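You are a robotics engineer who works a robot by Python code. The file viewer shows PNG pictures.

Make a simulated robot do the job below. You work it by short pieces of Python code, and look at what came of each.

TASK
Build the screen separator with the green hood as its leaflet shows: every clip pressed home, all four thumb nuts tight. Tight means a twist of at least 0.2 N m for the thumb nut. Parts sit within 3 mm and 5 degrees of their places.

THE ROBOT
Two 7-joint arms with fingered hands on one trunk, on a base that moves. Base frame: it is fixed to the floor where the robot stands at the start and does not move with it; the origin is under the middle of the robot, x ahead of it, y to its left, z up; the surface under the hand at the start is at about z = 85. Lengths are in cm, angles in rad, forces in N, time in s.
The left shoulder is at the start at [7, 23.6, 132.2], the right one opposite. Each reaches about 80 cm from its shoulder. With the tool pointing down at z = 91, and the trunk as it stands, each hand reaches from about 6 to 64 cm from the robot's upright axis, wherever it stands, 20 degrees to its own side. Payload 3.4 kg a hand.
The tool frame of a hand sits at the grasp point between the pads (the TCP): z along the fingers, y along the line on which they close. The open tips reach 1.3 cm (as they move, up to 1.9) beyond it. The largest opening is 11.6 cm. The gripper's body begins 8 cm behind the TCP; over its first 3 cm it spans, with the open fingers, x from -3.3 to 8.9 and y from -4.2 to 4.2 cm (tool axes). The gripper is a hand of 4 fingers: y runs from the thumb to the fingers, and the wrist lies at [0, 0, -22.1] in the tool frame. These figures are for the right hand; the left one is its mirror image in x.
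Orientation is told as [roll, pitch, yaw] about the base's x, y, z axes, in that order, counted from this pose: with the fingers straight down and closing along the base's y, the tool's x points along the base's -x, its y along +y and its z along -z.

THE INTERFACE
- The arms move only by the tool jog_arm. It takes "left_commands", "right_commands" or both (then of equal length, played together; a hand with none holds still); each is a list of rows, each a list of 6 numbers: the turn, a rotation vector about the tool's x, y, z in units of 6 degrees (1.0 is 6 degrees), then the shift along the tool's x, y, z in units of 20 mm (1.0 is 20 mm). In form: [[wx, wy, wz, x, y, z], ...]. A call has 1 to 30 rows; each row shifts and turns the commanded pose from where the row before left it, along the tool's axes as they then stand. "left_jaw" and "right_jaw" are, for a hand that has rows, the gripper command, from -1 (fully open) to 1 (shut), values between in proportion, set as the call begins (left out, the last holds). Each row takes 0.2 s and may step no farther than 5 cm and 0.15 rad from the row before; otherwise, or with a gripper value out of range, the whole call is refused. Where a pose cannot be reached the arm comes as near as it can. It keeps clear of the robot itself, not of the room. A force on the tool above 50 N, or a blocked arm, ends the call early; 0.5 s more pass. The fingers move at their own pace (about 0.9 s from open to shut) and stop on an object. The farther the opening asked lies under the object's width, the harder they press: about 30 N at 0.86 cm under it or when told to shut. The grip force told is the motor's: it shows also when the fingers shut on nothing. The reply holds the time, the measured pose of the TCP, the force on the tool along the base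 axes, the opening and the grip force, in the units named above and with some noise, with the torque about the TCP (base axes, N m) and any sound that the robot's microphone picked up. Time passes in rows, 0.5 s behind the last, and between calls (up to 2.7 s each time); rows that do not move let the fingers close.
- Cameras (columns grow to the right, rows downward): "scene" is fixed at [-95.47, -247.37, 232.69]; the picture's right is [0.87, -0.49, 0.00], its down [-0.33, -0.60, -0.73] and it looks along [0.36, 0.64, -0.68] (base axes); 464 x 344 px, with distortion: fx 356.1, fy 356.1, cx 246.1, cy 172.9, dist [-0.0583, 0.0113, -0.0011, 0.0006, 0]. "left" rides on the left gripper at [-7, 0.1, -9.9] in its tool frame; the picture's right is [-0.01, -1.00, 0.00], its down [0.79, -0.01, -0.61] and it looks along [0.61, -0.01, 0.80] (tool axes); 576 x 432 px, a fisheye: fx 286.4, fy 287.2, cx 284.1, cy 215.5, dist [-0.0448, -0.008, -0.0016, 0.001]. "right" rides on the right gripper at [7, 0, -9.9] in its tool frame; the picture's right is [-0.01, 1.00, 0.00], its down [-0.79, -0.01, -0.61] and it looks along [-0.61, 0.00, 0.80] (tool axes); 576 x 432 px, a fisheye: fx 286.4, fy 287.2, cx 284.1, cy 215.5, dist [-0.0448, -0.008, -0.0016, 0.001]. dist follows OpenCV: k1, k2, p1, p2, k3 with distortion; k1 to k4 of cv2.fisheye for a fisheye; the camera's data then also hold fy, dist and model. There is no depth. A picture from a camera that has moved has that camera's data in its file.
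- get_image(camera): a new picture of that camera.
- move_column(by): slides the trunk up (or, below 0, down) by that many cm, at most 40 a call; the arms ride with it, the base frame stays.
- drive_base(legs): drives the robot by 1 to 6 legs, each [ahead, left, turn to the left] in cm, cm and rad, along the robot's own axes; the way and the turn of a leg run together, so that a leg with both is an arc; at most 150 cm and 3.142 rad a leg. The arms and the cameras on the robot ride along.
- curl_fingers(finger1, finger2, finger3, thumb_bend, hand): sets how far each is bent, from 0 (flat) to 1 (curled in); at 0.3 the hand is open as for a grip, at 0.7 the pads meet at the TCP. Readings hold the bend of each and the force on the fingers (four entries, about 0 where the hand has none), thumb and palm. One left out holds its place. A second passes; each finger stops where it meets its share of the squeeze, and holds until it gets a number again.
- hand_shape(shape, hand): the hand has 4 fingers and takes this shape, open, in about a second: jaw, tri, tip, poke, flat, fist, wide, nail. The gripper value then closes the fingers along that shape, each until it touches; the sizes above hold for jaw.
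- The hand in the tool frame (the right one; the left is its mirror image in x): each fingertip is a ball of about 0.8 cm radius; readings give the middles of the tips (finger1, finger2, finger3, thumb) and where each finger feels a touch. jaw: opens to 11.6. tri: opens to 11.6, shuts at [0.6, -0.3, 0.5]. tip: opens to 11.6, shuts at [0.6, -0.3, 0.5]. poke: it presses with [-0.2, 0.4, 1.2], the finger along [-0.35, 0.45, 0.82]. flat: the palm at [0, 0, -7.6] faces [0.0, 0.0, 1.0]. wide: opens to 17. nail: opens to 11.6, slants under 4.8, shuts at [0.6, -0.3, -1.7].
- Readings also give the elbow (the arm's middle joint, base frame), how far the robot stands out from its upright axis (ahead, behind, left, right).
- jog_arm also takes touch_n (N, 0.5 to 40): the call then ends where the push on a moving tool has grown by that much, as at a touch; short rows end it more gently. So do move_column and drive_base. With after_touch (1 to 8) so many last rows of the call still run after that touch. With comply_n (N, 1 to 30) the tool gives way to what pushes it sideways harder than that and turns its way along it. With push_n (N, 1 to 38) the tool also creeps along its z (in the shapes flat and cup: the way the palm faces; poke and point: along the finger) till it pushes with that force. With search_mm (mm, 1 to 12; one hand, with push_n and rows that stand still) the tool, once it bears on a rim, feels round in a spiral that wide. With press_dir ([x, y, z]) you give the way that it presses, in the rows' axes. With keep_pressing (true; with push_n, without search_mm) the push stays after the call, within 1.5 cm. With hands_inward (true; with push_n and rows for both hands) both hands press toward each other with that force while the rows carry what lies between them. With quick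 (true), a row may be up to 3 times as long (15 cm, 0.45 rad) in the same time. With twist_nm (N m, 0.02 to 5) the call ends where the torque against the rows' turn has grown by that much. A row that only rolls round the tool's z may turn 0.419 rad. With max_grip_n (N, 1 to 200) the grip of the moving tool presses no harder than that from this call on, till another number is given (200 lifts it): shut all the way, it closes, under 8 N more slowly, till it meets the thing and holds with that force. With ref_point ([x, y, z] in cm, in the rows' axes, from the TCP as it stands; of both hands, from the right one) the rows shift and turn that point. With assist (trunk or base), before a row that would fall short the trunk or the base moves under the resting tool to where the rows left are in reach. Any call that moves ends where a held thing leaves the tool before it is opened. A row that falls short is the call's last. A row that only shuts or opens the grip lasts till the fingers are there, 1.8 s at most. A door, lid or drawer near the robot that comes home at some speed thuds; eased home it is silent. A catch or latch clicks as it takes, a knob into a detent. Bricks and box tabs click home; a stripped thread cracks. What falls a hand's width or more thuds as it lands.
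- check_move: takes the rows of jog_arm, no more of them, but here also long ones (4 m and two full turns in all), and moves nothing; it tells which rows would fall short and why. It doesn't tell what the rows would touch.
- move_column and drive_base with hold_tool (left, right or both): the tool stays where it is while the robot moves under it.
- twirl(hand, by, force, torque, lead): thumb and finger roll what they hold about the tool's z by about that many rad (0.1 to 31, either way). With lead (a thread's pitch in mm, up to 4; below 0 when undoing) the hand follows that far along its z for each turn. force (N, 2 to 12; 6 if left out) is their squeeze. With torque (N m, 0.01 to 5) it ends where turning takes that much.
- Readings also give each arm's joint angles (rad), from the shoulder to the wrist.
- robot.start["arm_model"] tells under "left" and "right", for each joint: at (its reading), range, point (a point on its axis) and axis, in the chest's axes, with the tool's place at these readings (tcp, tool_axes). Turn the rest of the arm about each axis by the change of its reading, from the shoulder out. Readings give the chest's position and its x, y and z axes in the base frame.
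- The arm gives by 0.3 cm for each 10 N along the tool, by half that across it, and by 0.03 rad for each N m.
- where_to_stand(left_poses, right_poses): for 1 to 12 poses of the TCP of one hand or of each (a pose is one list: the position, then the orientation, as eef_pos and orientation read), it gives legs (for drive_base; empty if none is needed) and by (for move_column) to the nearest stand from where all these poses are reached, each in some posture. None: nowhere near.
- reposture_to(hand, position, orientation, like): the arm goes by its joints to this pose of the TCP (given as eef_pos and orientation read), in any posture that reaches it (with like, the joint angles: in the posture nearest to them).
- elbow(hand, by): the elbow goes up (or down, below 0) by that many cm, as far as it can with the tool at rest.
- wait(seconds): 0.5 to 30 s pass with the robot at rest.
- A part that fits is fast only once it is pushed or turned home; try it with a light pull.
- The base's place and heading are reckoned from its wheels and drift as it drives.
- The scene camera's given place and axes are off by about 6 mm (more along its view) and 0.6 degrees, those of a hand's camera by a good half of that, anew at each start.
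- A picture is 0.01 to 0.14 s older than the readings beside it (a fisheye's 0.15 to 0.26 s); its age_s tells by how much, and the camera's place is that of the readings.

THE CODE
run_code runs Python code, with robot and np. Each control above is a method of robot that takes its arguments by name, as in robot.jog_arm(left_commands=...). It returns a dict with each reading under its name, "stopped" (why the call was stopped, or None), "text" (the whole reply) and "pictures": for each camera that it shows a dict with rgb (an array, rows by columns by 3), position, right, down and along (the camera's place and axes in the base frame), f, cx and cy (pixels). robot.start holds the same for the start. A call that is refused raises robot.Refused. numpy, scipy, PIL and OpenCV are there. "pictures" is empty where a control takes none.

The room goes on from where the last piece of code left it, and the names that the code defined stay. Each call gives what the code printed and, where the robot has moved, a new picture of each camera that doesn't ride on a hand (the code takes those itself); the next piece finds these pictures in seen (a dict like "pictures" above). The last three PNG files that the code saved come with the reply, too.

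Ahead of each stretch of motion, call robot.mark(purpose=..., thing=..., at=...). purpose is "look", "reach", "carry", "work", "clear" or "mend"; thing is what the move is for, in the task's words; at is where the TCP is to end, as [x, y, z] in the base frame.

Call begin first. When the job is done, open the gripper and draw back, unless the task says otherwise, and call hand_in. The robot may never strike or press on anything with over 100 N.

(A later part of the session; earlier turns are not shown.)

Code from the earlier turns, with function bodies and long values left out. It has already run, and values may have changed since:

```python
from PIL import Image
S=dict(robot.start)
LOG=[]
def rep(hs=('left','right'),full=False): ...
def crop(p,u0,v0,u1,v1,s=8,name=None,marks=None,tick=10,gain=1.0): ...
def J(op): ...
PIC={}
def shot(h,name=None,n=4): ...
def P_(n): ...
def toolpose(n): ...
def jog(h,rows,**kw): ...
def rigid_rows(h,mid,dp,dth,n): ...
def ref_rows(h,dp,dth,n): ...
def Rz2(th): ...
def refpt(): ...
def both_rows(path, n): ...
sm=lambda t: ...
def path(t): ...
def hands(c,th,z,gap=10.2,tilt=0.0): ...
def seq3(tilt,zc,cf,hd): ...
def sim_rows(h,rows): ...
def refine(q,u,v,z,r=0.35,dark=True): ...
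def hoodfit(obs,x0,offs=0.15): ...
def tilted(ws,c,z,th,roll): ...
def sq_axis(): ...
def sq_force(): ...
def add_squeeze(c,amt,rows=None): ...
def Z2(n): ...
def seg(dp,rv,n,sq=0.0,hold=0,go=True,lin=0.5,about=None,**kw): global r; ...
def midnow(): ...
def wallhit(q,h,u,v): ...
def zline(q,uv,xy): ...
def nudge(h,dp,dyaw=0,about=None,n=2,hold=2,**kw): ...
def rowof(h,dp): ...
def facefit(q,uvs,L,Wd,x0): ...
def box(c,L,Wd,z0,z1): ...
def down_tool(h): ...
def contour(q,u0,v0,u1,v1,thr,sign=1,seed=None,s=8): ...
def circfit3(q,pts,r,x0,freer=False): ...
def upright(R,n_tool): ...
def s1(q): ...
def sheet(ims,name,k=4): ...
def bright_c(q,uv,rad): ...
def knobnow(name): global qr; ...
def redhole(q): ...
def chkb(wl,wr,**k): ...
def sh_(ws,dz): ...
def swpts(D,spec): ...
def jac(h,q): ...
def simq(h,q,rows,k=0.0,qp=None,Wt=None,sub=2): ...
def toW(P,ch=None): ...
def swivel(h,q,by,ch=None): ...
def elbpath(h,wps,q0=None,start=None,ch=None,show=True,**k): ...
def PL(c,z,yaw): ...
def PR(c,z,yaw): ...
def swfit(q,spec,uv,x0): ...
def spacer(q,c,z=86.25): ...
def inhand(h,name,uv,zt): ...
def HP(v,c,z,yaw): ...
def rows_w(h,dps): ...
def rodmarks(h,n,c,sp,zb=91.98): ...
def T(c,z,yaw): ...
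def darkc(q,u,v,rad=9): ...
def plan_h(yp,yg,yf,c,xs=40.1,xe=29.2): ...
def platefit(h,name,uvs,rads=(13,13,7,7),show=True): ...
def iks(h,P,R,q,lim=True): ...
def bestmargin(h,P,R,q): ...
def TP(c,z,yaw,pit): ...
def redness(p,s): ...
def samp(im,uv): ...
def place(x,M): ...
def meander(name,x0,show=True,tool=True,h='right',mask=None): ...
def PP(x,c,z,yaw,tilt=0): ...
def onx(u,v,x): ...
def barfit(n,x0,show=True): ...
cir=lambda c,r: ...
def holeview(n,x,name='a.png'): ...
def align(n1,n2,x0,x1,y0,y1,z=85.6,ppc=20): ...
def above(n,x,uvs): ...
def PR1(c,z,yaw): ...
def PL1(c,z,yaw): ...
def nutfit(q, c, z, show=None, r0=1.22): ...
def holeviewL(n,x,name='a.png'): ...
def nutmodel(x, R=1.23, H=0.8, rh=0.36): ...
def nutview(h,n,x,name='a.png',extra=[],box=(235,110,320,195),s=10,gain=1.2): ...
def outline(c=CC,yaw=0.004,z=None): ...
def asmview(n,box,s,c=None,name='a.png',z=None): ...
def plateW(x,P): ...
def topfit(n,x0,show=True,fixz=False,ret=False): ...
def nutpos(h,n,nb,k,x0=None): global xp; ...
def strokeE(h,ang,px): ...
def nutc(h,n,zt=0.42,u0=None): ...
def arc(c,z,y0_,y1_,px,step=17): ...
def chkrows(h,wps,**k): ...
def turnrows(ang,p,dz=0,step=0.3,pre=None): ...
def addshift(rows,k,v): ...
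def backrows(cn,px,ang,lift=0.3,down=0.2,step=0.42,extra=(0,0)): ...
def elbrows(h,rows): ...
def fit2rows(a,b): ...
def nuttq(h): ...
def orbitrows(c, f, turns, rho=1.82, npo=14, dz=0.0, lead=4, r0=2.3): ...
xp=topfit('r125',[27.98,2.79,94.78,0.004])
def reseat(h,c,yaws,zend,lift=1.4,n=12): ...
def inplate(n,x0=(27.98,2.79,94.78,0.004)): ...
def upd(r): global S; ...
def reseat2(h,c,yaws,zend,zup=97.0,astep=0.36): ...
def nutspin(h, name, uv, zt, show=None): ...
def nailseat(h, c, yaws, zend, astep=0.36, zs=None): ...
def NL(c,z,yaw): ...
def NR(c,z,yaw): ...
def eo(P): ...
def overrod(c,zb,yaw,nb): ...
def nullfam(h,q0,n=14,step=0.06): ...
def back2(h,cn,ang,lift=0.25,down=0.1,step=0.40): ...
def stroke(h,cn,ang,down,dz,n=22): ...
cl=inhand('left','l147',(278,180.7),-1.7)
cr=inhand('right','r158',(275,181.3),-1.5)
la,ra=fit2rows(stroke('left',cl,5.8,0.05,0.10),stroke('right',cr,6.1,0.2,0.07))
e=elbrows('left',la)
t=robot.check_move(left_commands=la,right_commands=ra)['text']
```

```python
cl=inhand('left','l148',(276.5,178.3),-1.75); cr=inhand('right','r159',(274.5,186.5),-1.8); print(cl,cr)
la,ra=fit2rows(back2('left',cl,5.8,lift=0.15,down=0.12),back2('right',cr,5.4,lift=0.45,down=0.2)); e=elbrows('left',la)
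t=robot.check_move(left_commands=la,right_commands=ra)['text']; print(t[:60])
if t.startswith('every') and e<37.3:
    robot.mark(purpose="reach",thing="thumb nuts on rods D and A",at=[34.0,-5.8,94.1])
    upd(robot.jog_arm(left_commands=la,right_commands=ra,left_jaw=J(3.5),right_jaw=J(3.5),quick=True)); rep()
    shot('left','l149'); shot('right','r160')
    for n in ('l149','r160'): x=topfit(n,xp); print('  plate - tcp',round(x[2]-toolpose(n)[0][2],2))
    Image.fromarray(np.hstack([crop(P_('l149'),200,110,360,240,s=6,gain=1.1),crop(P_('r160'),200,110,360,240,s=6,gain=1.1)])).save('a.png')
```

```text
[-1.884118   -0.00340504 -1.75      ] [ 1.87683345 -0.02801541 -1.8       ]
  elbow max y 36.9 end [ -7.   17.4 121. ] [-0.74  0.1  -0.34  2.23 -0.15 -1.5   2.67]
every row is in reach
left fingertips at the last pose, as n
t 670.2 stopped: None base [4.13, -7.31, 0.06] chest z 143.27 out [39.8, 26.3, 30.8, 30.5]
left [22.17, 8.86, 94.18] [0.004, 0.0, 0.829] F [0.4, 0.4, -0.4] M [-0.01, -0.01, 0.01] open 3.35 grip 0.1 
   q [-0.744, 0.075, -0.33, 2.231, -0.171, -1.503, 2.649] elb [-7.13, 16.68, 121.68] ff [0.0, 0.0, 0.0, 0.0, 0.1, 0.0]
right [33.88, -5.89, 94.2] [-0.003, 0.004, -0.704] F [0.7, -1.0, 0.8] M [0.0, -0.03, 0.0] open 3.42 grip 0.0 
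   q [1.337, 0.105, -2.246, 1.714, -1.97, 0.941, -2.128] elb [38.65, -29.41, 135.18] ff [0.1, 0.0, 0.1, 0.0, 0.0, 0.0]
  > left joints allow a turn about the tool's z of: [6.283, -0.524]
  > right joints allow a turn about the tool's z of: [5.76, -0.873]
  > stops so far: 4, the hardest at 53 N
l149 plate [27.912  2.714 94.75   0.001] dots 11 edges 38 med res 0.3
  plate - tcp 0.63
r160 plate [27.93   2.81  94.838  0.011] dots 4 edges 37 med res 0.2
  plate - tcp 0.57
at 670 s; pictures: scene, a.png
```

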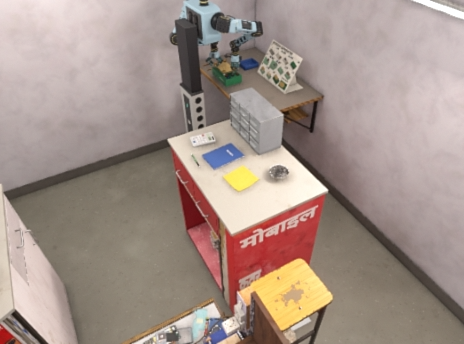

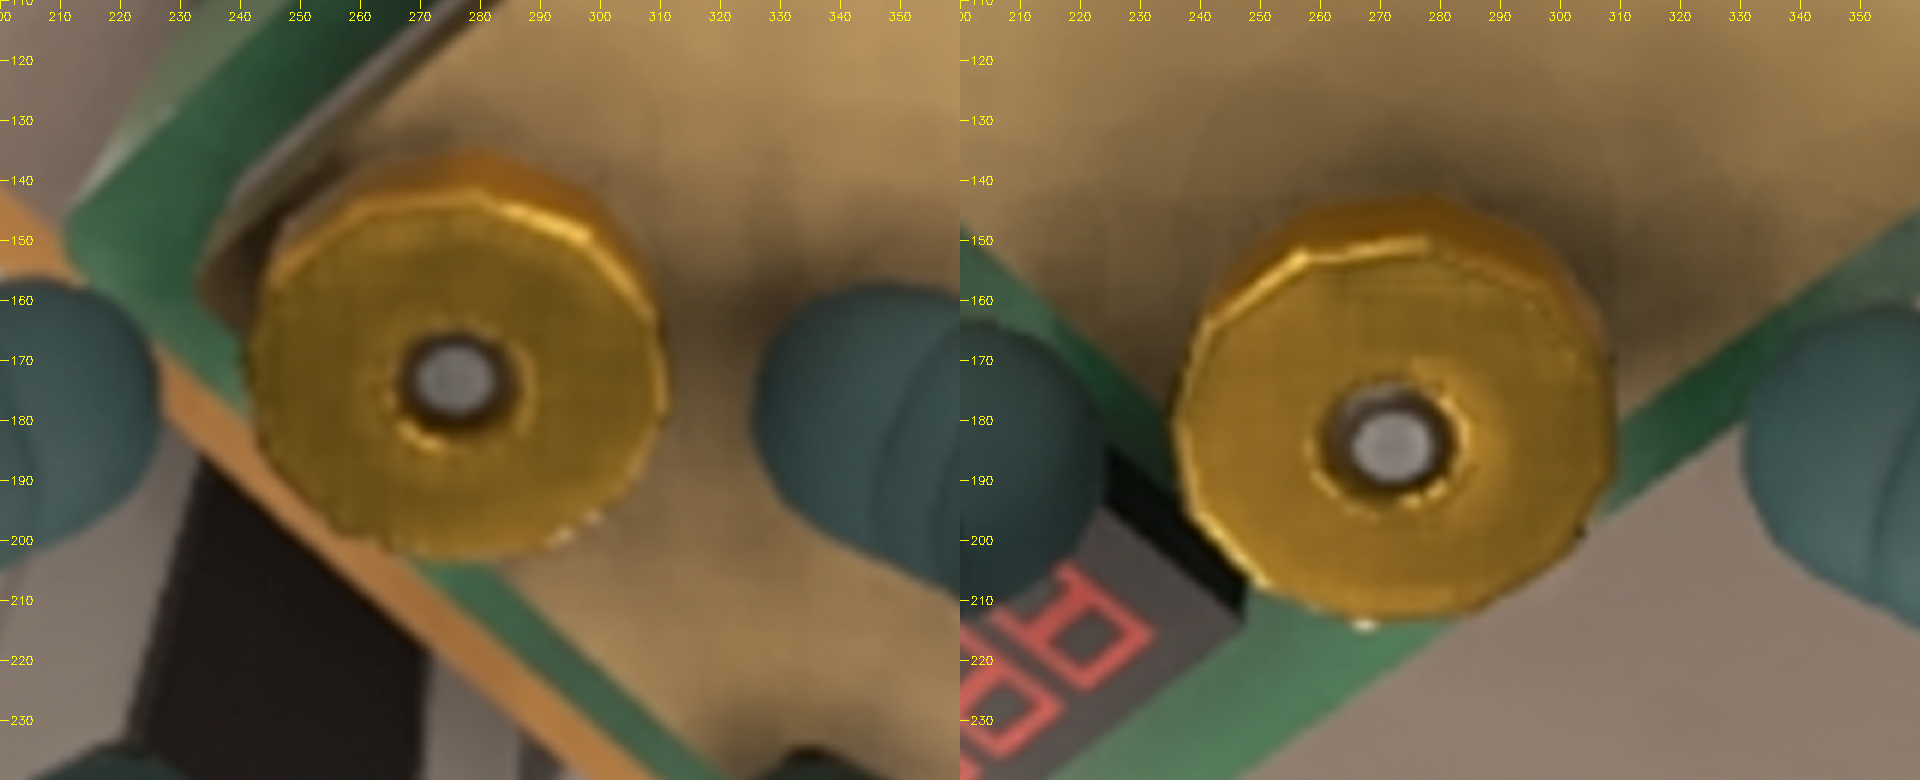

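```python
cl=inhand('left','l149',(275.7,174),-1.65); cr=inhand('right','r160',(272,183),-1.5); print(cl,cr)
la,ra=fit2rows(stroke('left',cl,5.8,0.08,0.07),stroke('right',cr,5.0,0.17,0.05)); print(len(la)); e=elbrows('left',la)
t=robot.check_move(left_commands=la,right_commands=ra)['text']; print(t[:60])
if t.startswith('every') and e<37.25:
    robot.mark(purpose="work",thing="thumb nuts on rods D and A",at=[31.0,-3.6,93.9])
    upd(robot.jog_arm(left_commands=la,right_commands=ra,left_jaw=1,right_jaw=1,max_grip_n=20,quick=True,twist_nm=0.2)); rep(); print(S['left_fingertips'],S['right_fingertips'],nuttq('left'),nuttq('right'))
    shot('left','l150'); shot('right','r161')
    Image.fromarray(np.hstack([crop(P_('l150'),200,110,360,240,s=6,gain=1.1),crop(P_('r161'),200,110,360,240,s=6,gain=1.1)])).save('a.png')
```

```text
[-1.99461918  0.02565734 -1.65      ] [ 1.82491581 -0.11856002 -1.5       ]
29
  elbow max y 36.8 end [ 17.2  36.8 126.2] [ 0.49  0.9  -1.62  2.21  0.47 -1.32 -1.98]
every row is in reach
left fingertips at the last pose, as n
t 676.2 stopped: None base [4.13, -7.31, 0.06] chest z 143.13 out [35.7, 26.3, 49.6, 33.0]
left [23.2, 8.67, 94.06] [0.004, -0.001, 1.307] F [-0.4, -5.2, 1.0] M [0.04, -0.01, 0.02] open 1.11 grip 20.1 
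   q [0.473, 0.904, -1.595, 2.208, 0.471, -1.328, -1.998] elb [17.38, 36.82, 126.15] ff [16.4, 0.1, 0.0, 0.0, 17.0, 0.0]
right [33.99, -3.71, 94.46] [0.002, 0.003, 0.579] F [-2.3, 3.2, 6.4] M [-0.01, 0.1, 0.0] open 0.97 grip 19.7 
   q [0.473, 0.223, -1.314, 1.653, -2.625, 1.567, 2.334] elb [25.73, -32.98, 119.14] ff [20.6, 0.0, 0.1, 0.1, 14.1, 0.0]
  > left_touch: [[-1.85, 1.24, -1.83], -, -, [-1.78, -1.13, -1.76]]
  > right_touch: [[1.81, 1.11, -1.28], -, -, [2.02, -1.21, -1.15]]
  > left joints allow a turn about the tool's z of: [1.571, -6.109]
  > right joints allow a turn about the tool's z of: [0.873, -5.934]
  > stops so far: 4, the hardest at 53 N
[[-1.9, 1.7, -1.81], [1.9, 0.5, -1.9], [1.96, -0.5, -1.94], [-1.93, -1.62, -1.84]] [[1.96, 1.42, -1.88], [-1.84, 0.47, -1.86], [-1.94, -0.46, -1.92], [1.84, -1.47, -1.94]] 0.038 0.073
at 676 s; pictures: scene, a.png
```

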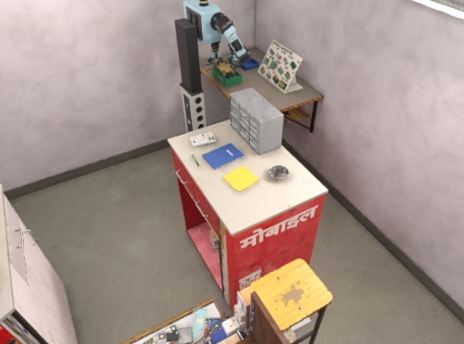

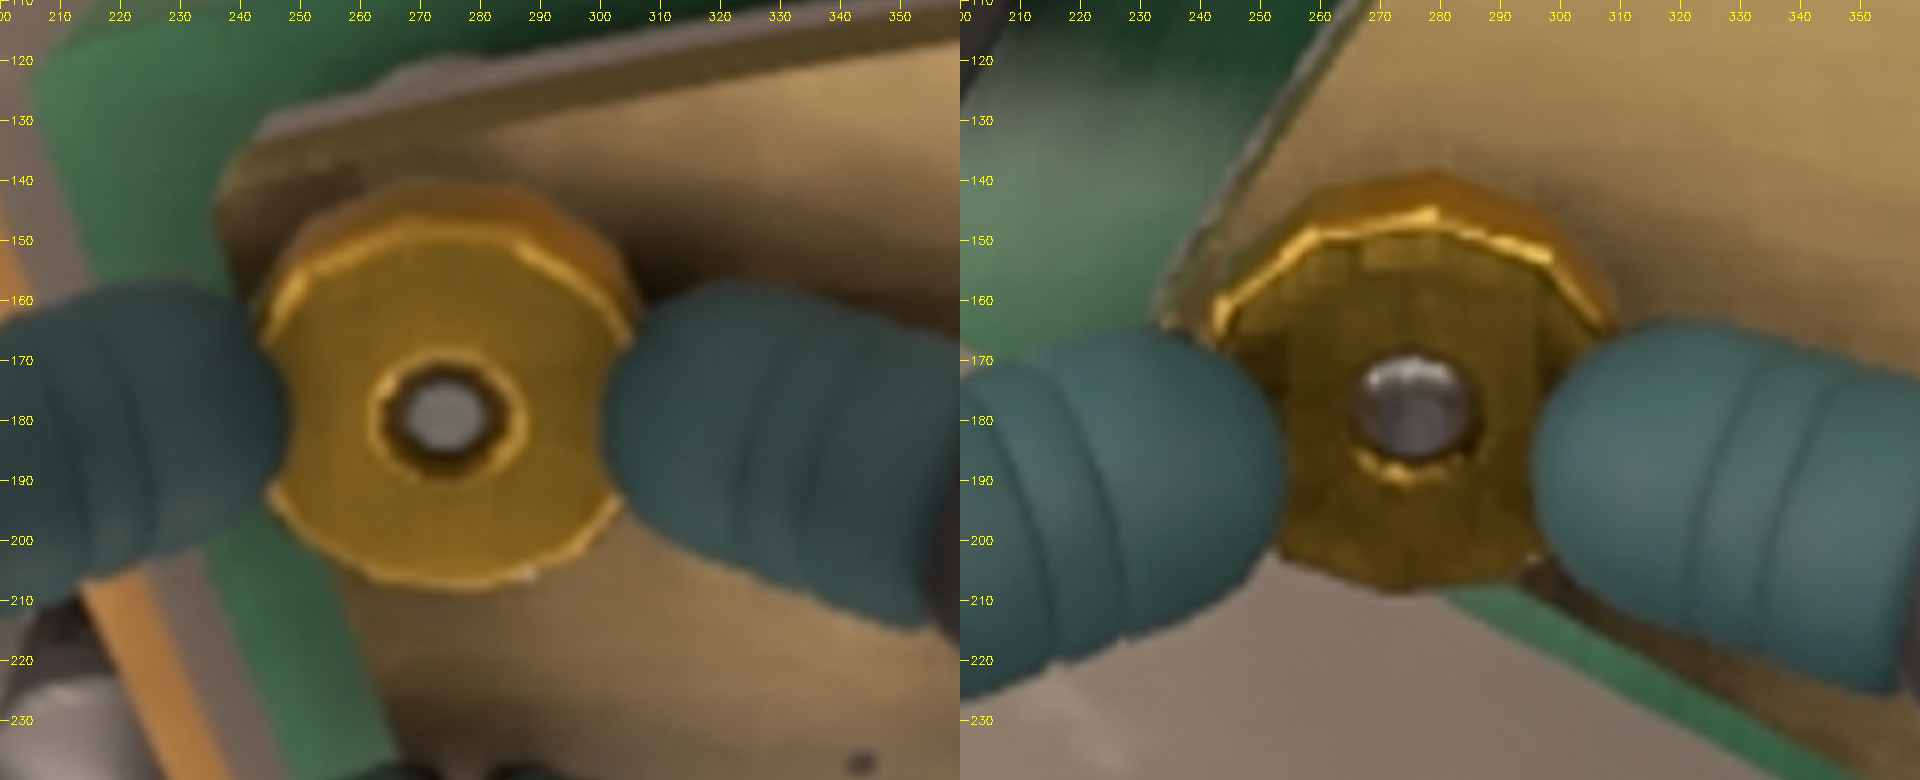

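```python
cl=inhand('left','l150',(274.3,179),-1.75); cr=inhand('right','r161',(275.5,178.3),-1.2); print(cl,cr)
la,ra=fit2rows(back2('left',cl,5.8,lift=0.15,down=0.17),back2('right',cr,4.2,lift=0.0,down=0.15)); e=elbrows('left',la)
t=robot.check_move(left_commands=la,right_commands=ra)['text']; print(t[:60])
if t.startswith('every') and e<37.3:
    robot.mark(purpose="reach",thing="thumb nuts on rods D and A",at=[32.6,-6.8,94.1])
    upd(robot.jog_arm(left_commands=la,right_commands=ra,left_jaw=J(3.5),right_jaw=J(3.5),quick=True)); rep()
    shot('left','l151'); shot('right','r162')
    for n in ('l151','r162'): x=topfit(n,xp); print('  plate - tcp',round(x[2]-toolpose(n)[0][2],2))
    Image.fromarray(np.hstack([crop(P_('l151'),200,110,360,240,s=6,gain=1.1),crop(P_('r162'),200,110,360,240,s=6,gain=1.1)])).save('a.png')
```

```text
[-1.85626891  0.0711608  -1.75      ] [ 1.82429268 -0.01408498 -1.2       ]
  elbow max y 36.8 end [ -6.8  17.6 120.9] [-0.73  0.11 -0.34  2.23 -0.15 -1.51  2.68]
every row is in reach
left fingertips at the last pose, as n
t 682.4 stopped: None base [4.13, -7.31, 0.06] chest z 143.2 out [39.3, 26.3, 30.8, 32.4]
left [22.34, 8.96, 94.05] [0.003, 0.001, 0.832] F [-0.1, -0.8, 0.4] M [-0.02, -0.01, 0.02] open 3.43 grip 0.1 
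   q [-0.737, 0.073, -0.33, 2.229, -0.168, -1.504, 2.649] elb [-6.75, 16.52, 121.17] ff [0.1, 0.0, 0.0, 0.1, 0.1, 0.0]
right [32.61, -6.8, 94.01] [0.001, 0.002, -1.501] F [0.0, 0.4, 1.0] M [0.04, 0.03, 0.0] open 3.5 grip 0.1 
   q [1.258, 0.176, -2.185, 1.763, -2.073, 1.018, -1.323] elb [38.01, -31.79, 133.08] ff [0.0, 0.0, 0.1, 0.1, 0.0, 0.0]
  > left joints allow a turn about the tool's z of: [6.283, -0.524]
  > right joints allow a turn about the tool's z of: [5.061, -1.745]
  > stops so far: 4, the hardest at 53 N
l151 plate [27.977  2.808 94.676  0.006] dots 10 edges 46 med res 0.31
  plate - tcp 0.62
r162 plate [27.983  2.756 94.74   0.006] dots 13 edges 27 med res 0.09
  plate - tcp 0.71
at 682 s; pictures: scene, a.png
```

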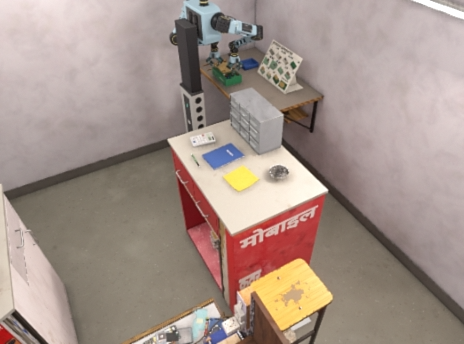

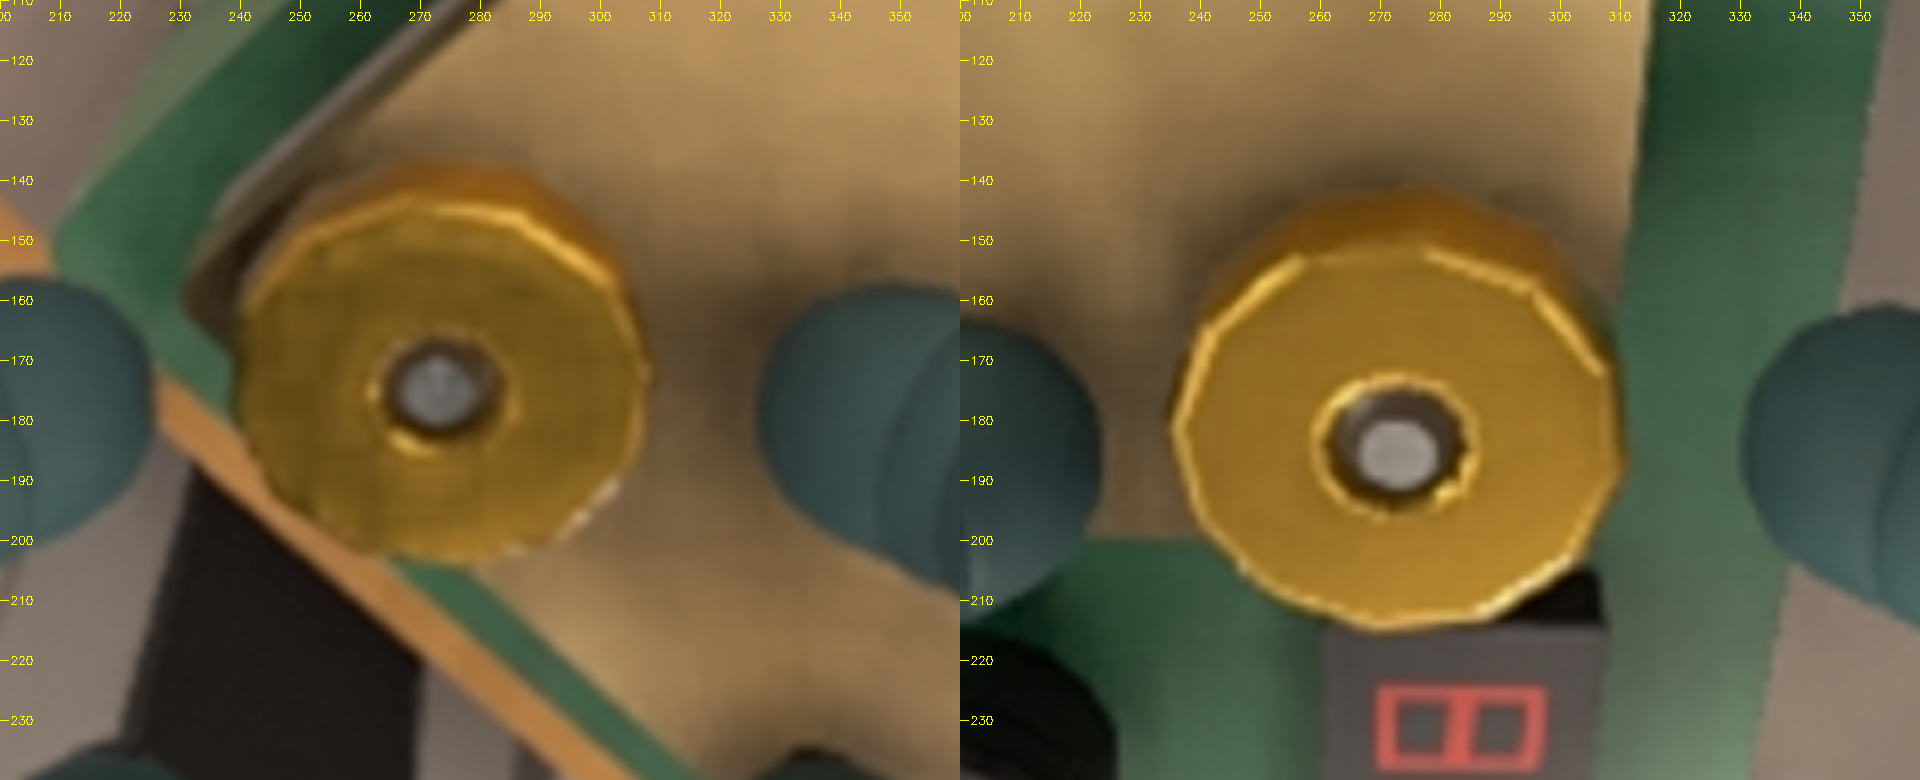

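```python
cl=inhand('left','l151',(273.3,174.8),-1.6); cr=inhand('right','r162',(272.5,184),-1.55); print(cl,cr)
la,ra=fit2rows(stroke('left',cl,5.8,0.14,0.07),stroke('right',cr,3.8,0.14,0.03)); print(len(la)); e=elbrows('left',la)
t=robot.check_move(left_commands=la,right_commands=ra)['text']; print(t[:60])
if t.startswith('every') and e<37.25:
    robot.mark(purpose="work",thing="thumb nuts on rods D and A",at=[31.0,-6.2,93.9])
    upd(robot.jog_arm(left_commands=la,right_commands=ra,left_jaw=1,right_jaw=1,max_grip_n=20,quick=True,twist_nm=0.2)); rep(); print(S['left_fingertips'],S['right_fingertips'],nuttq('left'),nuttq('right'))
    shot('left','l152'); shot('right','r163')
    Image.fromarray(np.hstack([crop(P_('l152'),200,110,360,240,s=6,gain=1.1),crop(P_('r163'),200,110,360,240,s=6,gain=1.1)])).save('a.png')
```

```text
[-1.93498696  0.10940259 -1.6       ] [ 1.81740766 -0.10098096 -1.55      ]
29
  elbow max y 36.7 end [ 17.4  36.7 126.2] [ 0.49  0.9  -1.62  2.21  0.47 -1.32 -1.98]
every row is in reach
left fingertips at the last pose, as n
t 686.7 stopped: stopped in row 17 (right hand): the torque grew by the amount asked; the commanded pose is now the measured one base [4.12, -7.31, 0.06] chest z 143.14 out [35.3, 26.3, 50.7, 33.3]
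left [24.46, 12.25, 94.15] [-0.002, -0.007, -2.017] F [-0.3, -3.1, 3.0] M [-0.06, 0.05, 0.03] open 0.38 grip 20.0 
   q [-0.159, 0.88, -0.869, 2.215, 0.391, -1.4, 0.538] elb [7.17, 36.67, 124.11] ff [62.2, 0.0, 0.1, 0.0, 49.0, 0.0]
right [29.72, -4.44, 93.72] [0.001, -0.005, 2.919] F [-9.3, 4.2, 0.1] M [-0.1, -0.21, 0.06] open 0.48 grip 20.4 
   q [0.899, 0.239, -1.864, 1.744, -2.316, 1.309, 0.417] elb [33.42, -33.09, 125.63] ff [8.2, 0.0, 0.0, 0.0, 12.0, 0.1]
  > left_touch: [[-1.83, 1.04, -1.24], -, -, [-1.9, -0.96, -1.31]]
  > right_touch: [[2.04, 0.81, -1.84], -, -, [2.02, -1.05, -1.89]]
  > left joints allow a turn about the tool's z of: [4.363, -3.491]
  > right joints allow a turn about the tool's z of: [3.142, -3.84]
  > stops so far: 4, the hardest at 53 N
  > stopped in row 17 (right hand): the torque grew by the amount asked; the commanded pose is now the measured one
[[-1.94, 0.94, -2.08], [1.89, 0.19, -1.98], [1.91, -0.4, -1.85], [-1.89, -0.91, -2.02]] [[1.88, 0.86, -2.03], [-1.85, 0.25, -1.81], [-1.86, -0.26, -1.97], [1.93, -1.18, -1.98]] 0.01 0.022
at 687 s; pictures: scene, a.png
```

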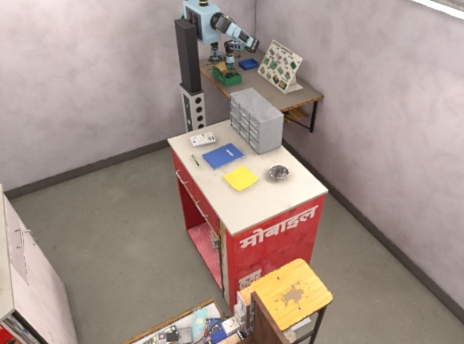

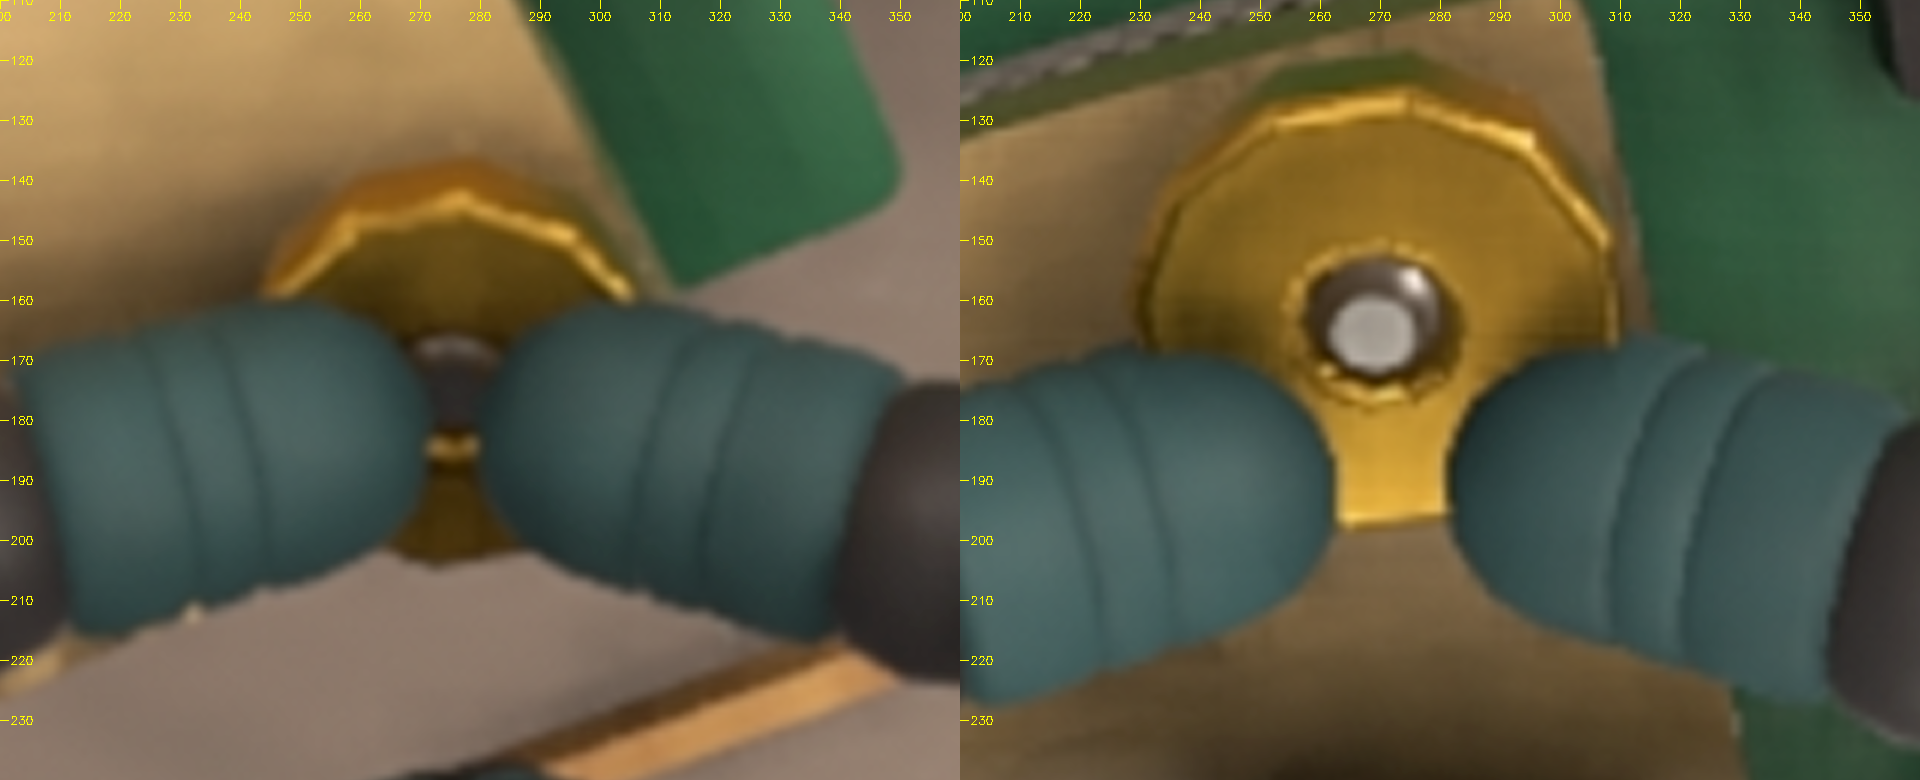

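```python
print(LOG[-1]['text'])
for n in ('l152','r163'): x=topfit(n,xp); print('  plate - tcp',round(x[2]-toolpose(n)[0][2],2),toolpose(n)[0])
print(inhand('right','r163',(269.3,164),-1.85),inhand('left','l152',(275,175),-1.55))
Image.fromarray(PIC['l152'][2]['rgb']).resize((1152,864),Image.LANCZOS).save('a.png')
Image.fromarray(PIC['r163'][2]['rgb']).resize((1152,864),Image.LANCZOS).save('b.png')
```

```text
time: 686.7
left_eef_pos: [24.46, 12.25, 94.15]
left_orientation: [-0.002, -0.007, -2.017]
left_force: [-0.3, -3.1, 3.0]
left_moment: [-0.06, 0.05, 0.03]
left_opening: 0.38
left_gripper_force: 20.0
left_shape: nail
left_bend: [0.75, 0.78, 0.78, 0.48]
left_finger forces: [62.2, 0.0, 0.1, 0.0, 49.0, 0.0]
left_fingertips: [[-1.94, 0.94, -2.08], [1.89, 0.19, -1.98], [1.91, -0.4, -1.85], [-1.89, -0.91, -2.02]]
left_touch: [[-1.83, 1.04, -1.24], -, -, [-1.9, -0.96, -1.31]]
left_joint angles: [-0.159, 0.88, -0.869, 2.215, 0.391, -1.4, 0.538]
left_elbow: [7.17, 36.67, 124.11]
right_eef_pos: [29.72, -4.44, 93.72]
right_orientation: [0.001, -0.005, 2.919]
right_force: [-9.3, 4.2, 0.1]
right_moment: [-0.1, -0.21, 0.06]
right_opening: 0.48
right_gripper_force: 20.4
right_shape: nail
right_bend: [0.75, 0.78, 0.78, 0.48]
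right_finger forces: [8.2, 0.0, 0.0, 0.0, 12.0, 0.1]
right_fingertips: [[1.88, 0.86, -2.03], [-1.85, 0.25, -1.81], [-1.86, -0.26, -1.97], [1.93, -1.18, -1.98]]
right_touch: [[2.04, 0.81, -1.84], -, -, [2.02, -1.05, -1.89]]
right_joint angles: [0.899, 0.239, -1.864, 1.744, -2.316, 1.309, 0.417]
right_elbow: [33.42, -33.09, 125.63]
left joints allow a turn about the tool's z of: [4.363, -3.491]
right joints allow a turn about the tool's z of: [3.142, -3.84]
trunk travel left (down, up): [-93.9, 0.1]
robot x, y, heading: [4.12, -7.31, 0.06]
stands out: [35.3, 26.3, 50.7, 33.3]
chest position: [3.99, -7.35, 143.14]
chest axes: [[0.9983, 0.0587, 0.0004], [-0.0587, 0.9983, -0.0006], [-0.0004, 0.0006, 1.0]]
stops so far: 4, the hardest at 53 N
stopped in row 17 (right hand): the torque grew by the amount asked; the commanded pose is now the measured one
l152 plate [28.186  2.804 94.671  0.017] dots 34 edges 22 med res 0.09
  plate - tcp 0.57 [24.43203859 12.17629124 94.09595323]
r163 plate [27.852  2.772 94.832  0.014] dots 5 edges 35 med res 0.09
  plate - tcp 0.98 [29.63200426 -4.38829507 93.84768916]
[ 2.69133793 -0.15727947 -1.85      ] [-1.89940789  0.05319013 -1.55      ]
at 687 s; pictures: a.png, b.png
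```

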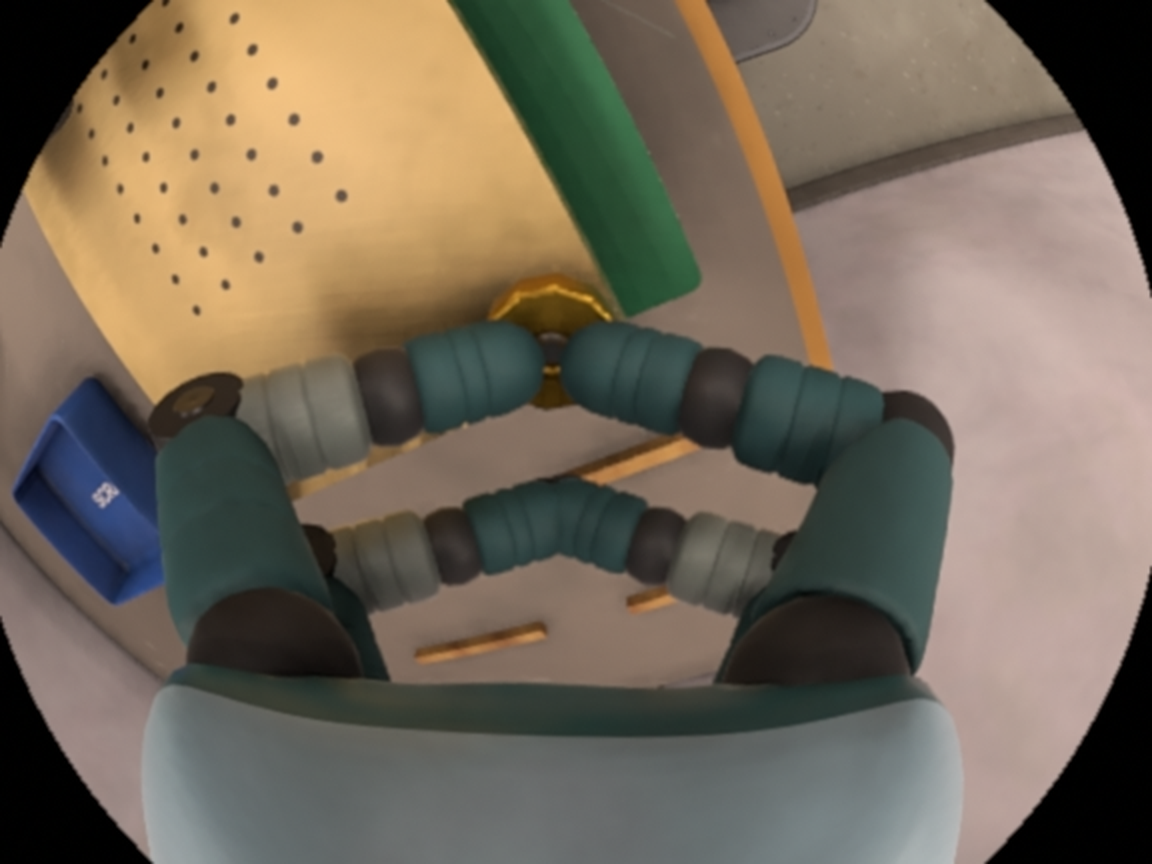

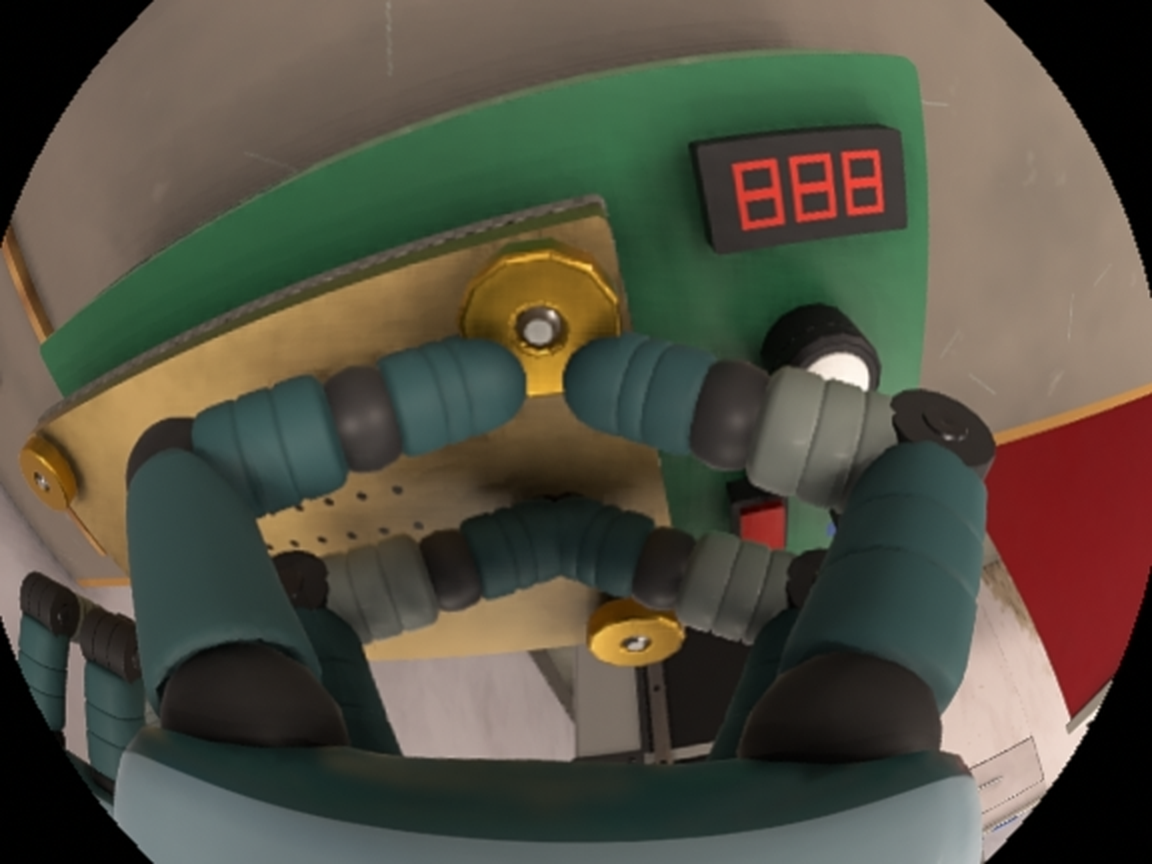

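```python
robot.mark(purpose="mend",thing="grips on thumb nuts on rods A and D",at=[30.5,-4.6,94.0])
rr=[[0,0,0,0,0,-0.1],[0,0,0,0.15,-0.02,-0.03],[0,0,0,0.22,-0.03,0],[0.]*6,[0.]*6,[0.]*6]
ll=[[0.]*6,[0.]*6,[0,0,0,0,0.02,0.04],[0.]*6,[0.]*6,[0.]*6]
la,ra=fit2rows(ll,rr)
upd(robot.jog_arm(left_commands=la,right_commands=ra,left_jaw=J(3.4),right_jaw=J(3.4))); rep()
shot('left','l153'); shot('right','r164')
for n in ('l153','r164'): x=topfit(n,xp); print('  plate - tcp',round(x[2]-toolpose(n)[0][2],2))
Image.fromarray(np.hstack([crop(P_('l153'),200,110,360,240,s=6,gain=1.1),crop(P_('r164'),200,110,360,240,s=6,gain=1.1)])).save('a.png')
```

```text
t 689.1 stopped: None base [4.14, -7.31, 0.06] chest z 143.23 out [36.5, 26.3, 50.8, 33.6]
left [24.44, 12.25, 94.14] [0.001, -0.006, -2.014] F [-0.5, -0.2, -0.3] M [-0.03, 0.0, -0.01] open 3.45 grip 0.1 
   q [-0.164, 0.881, -0.869, 2.215, 0.384, -1.393, 0.543] elb [6.89, 36.14, 124.13] ff [0.0, 0.0, 0.0, 0.0, 0.0, 0.0]
right [30.89, -4.63, 94.02] [0.003, -0.005, 2.924] F [-0.1, -0.5, 0.0] M [-0.01, 0.0, 0.03] open 3.4 grip 0.2 
   q [0.916, 0.253, -1.852, 1.738, -2.295, 1.306, 0.386] elb [33.8, -33.84, 126.21] ff [0.1, 0.0, 0.1, 0.1, 0.1, 0.0]
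  > left joints allow a turn about the tool's z of: [4.363, -3.491]
  > right joints allow a turn about the tool's z of: [3.142, -3.665]
  > stops so far: 4, the hardest at 53 N
l153 plate [27.865  2.868 94.589  0.007] dots 35 edges 24 med res 0.11
  plate - tcp 0.59
r164 plate [27.861  2.802 94.739  0.009] dots 12 edges 28 med res 0.36
  plate - tcp 0.72
at 689 s; pictures: scene, a.png
```

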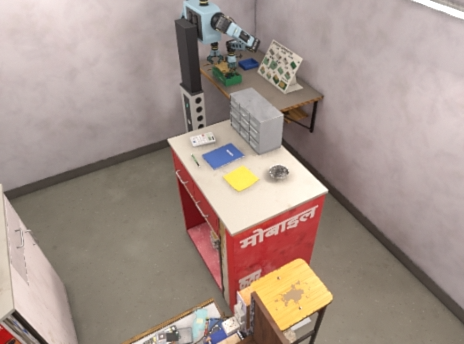

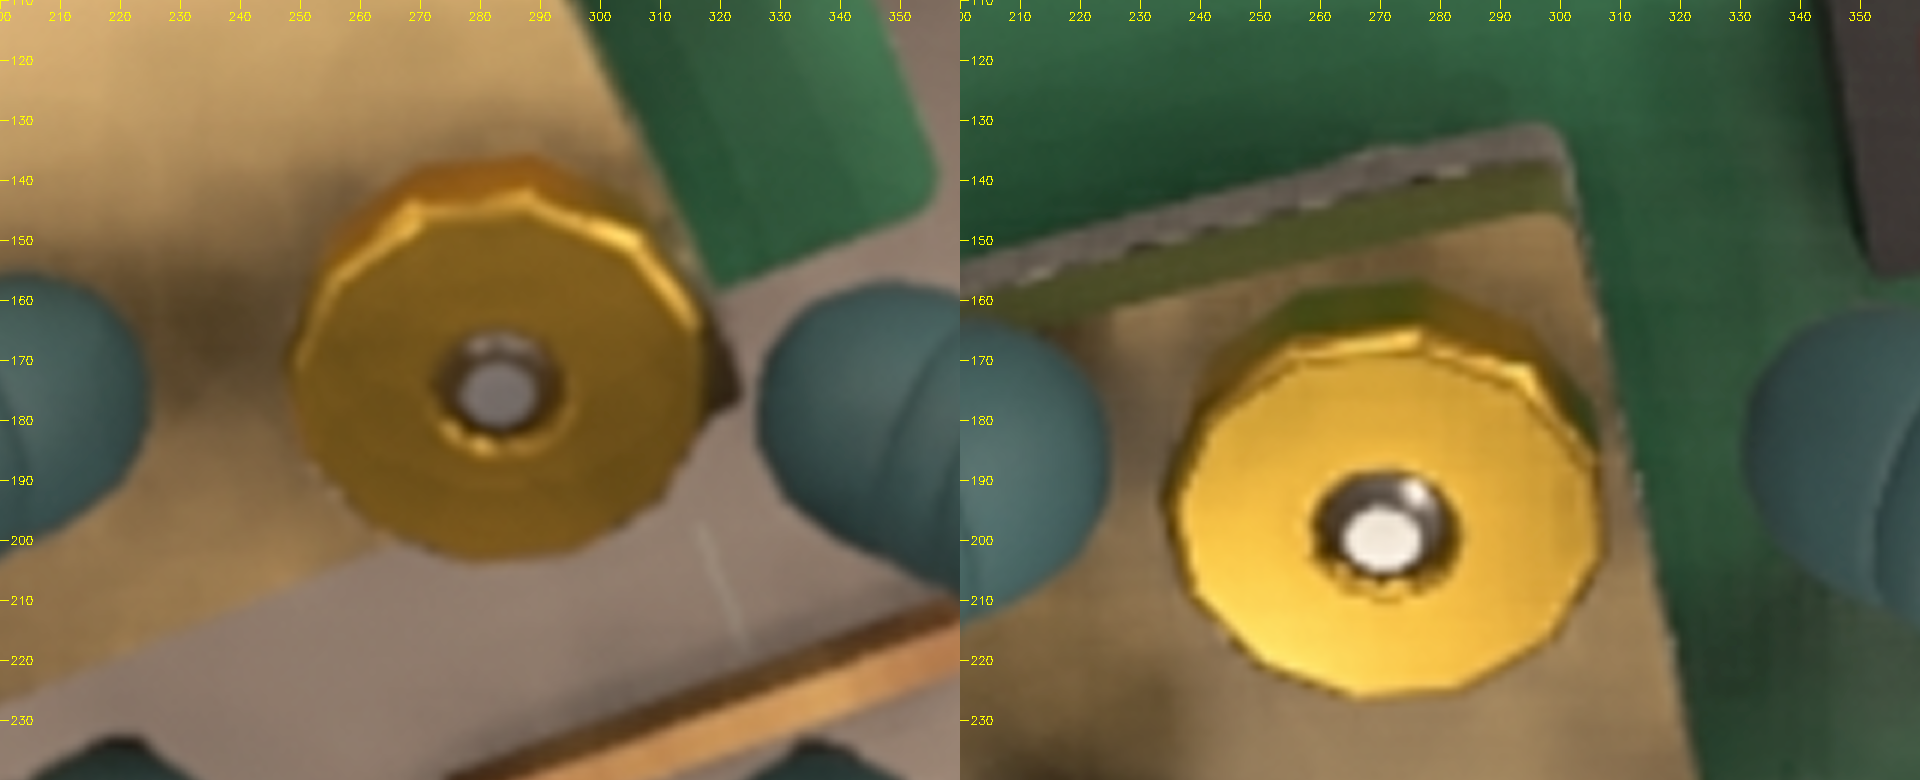

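```python
cr=inhand('right','r164',(271,197.7),-1.55); print(cr)
robot.mark(purpose="work",thing="thumb nut on rod A",at=[30.6,-4.4,93.9])
jog('right',[[0,0,0,(cr[0]-1.88)/2,(cr[1]+0.0)/2,0.06],[0.]*6,[0.]*6]); shot('right','r165')
c2=darkc(P_('r165'),274,185,rad=14)[0]; print(c2,inhand('right','r165',c2,-1.7))
jog('right',[[0.]*6]*5,right_jaw=1,max_grip_n=20); rep(('right',)); print(S['right_fingertips'],nuttq('right'))
shot('right','r166'); x=topfit('r166',xp); print('  plate - tcp',round(x[2]-toolpose('r166')[0][2],2))
Image.fromarray(np.hstack([crop(P_('r165'),200,110,360,240,s=6,gain=1.0),crop(P_('r166'),200,110,360,240,s=6,gain=1.0)])).save('a.png')
```

```text
[ 1.29116311 -0.16791659 -1.55      ]
[276.47850707 176.28222466] [ 2.18465624  0.038829   -1.7       ]
t 692.0 stopped: None base [4.13, -7.31, 0.06] chest z 143.22 out [36.0, 26.3, 50.7, 33.3]
right [30.32, -4.31, 94.07] [0.001, -0.005, 2.924] F [-0.8, -1.3, 1.4] M [0.05, -0.03, -0.04] open 0.92 grip 20.1 
   q [0.908, 0.239, -1.855, 1.738, -2.304, 1.311, 0.4] elb [33.57, -32.96, 125.53] ff [14.2, 0.0, 0.0, 0.0, 12.8, 0.0]
  > right_touch: [[1.89, 1.13, -1.82], -, -, [1.81, -1.07, -1.81]]
  > right joints allow a turn about the tool's z of: [3.142, -3.84]
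  > stops so far: 4, the hardest at 53 N
[[2.0, 1.56, -1.74], [-1.84, 0.4, -1.86], [-1.9, -0.55, -1.91], [1.84, -1.37, -1.9]] -0.013
r166 plate [28.057  2.684 94.752  0.006] dots 6 edges 34 med res 0.07
  plate - tcp 0.71
at 692 s; pictures: scene, a.png
```

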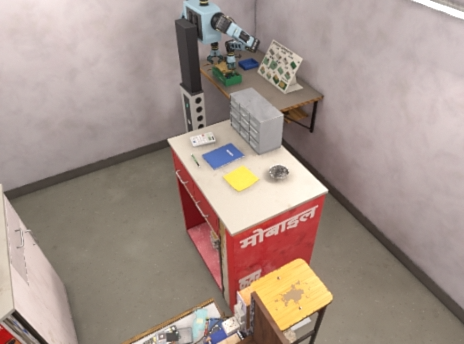

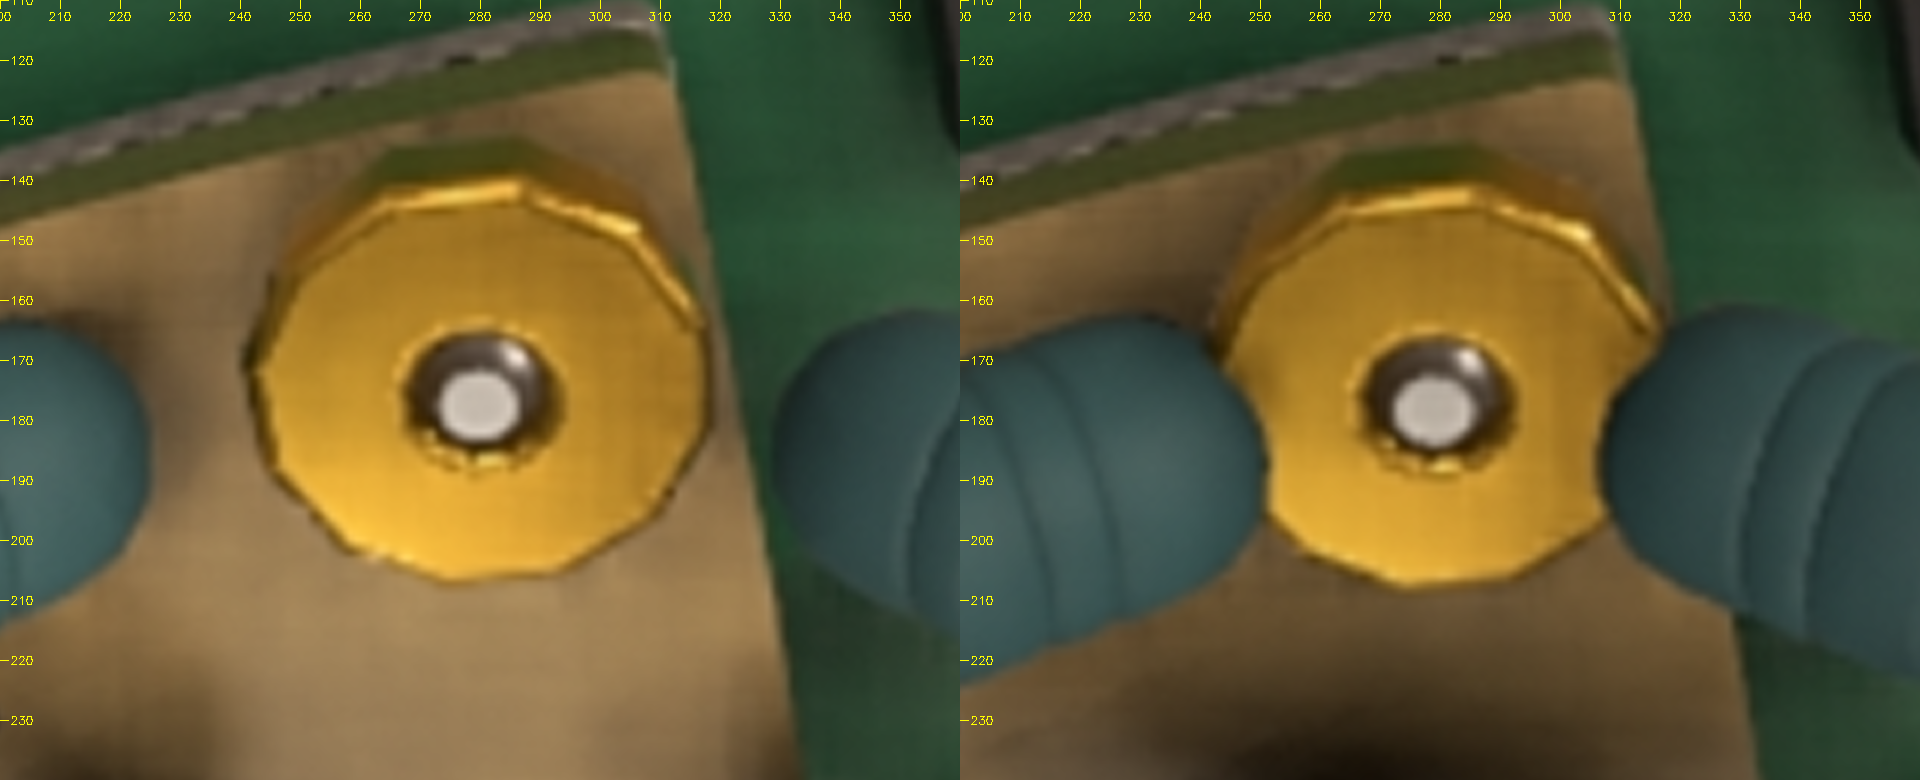

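```python
jog('right',[[0.]*6,[0,0,0,0.075,0.01,0.05],[0.]*6,[0.]*6],right_jaw=J(3.0)); shot('right','r167')
c2=darkc(P_('r167'),277,183,rad=14)[0]; cr=inhand('right','r167',c2+[0,1.0],-1.7); print(c2,cr); x=topfit('r167',xp); print('  plate - tcp',round(x[2]-toolpose('r167')[0][2],2))
if abs(cr[0]-1.88)<0.15:
    jog('right',[[0.]*6]*4,right_jaw=1,max_grip_n=24); rep(('right',)); print(S['right_fingertips'],nuttq('right'))
shot('right','r168')
Image.fromarray(np.hstack([crop(P_('r167'),200,110,360,240,s=6,gain=1.0),crop(P_('r168'),200,110,360,240,s=6,gain=1.0)])).save('a.png')
```

```text
[280.03495655 180.63314804] [ 1.99132128  0.14495267 -1.7       ]
r167 plate [28.044  2.719 94.647  0.006] dots 8 edges 37 med res 0.1
  plate - tcp 0.85
t 695.2 stopped: None base [4.13, -7.31, 0.06] chest z 143.22 out [36.1, 26.3, 50.7, 33.2]
right [30.43, -4.38, 93.79] [0.003, -0.005, 2.924] F [0.1, 0.0, 0.9] M [-0.03, 0.02, 0.01] open 0.93 grip 21.5 
   q [0.908, 0.237, -1.855, 1.733, -2.302, 1.311, 0.398] elb [33.64, -33.13, 125.74] ff [0.2, 0.1, 0.0, 0.0, 0.1, 0.1]
  > right joints allow a turn about the tool's z of: [3.142, -3.665]
  > stops so far: 4, the hardest at 53 N
[[1.88, 1.93, -1.83], [-1.89, 0.59, -1.76], [-1.92, -0.58, -1.69], [1.92, -1.49, -1.74]] 0.01
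at 695 s; pictures: scene, a.png
```

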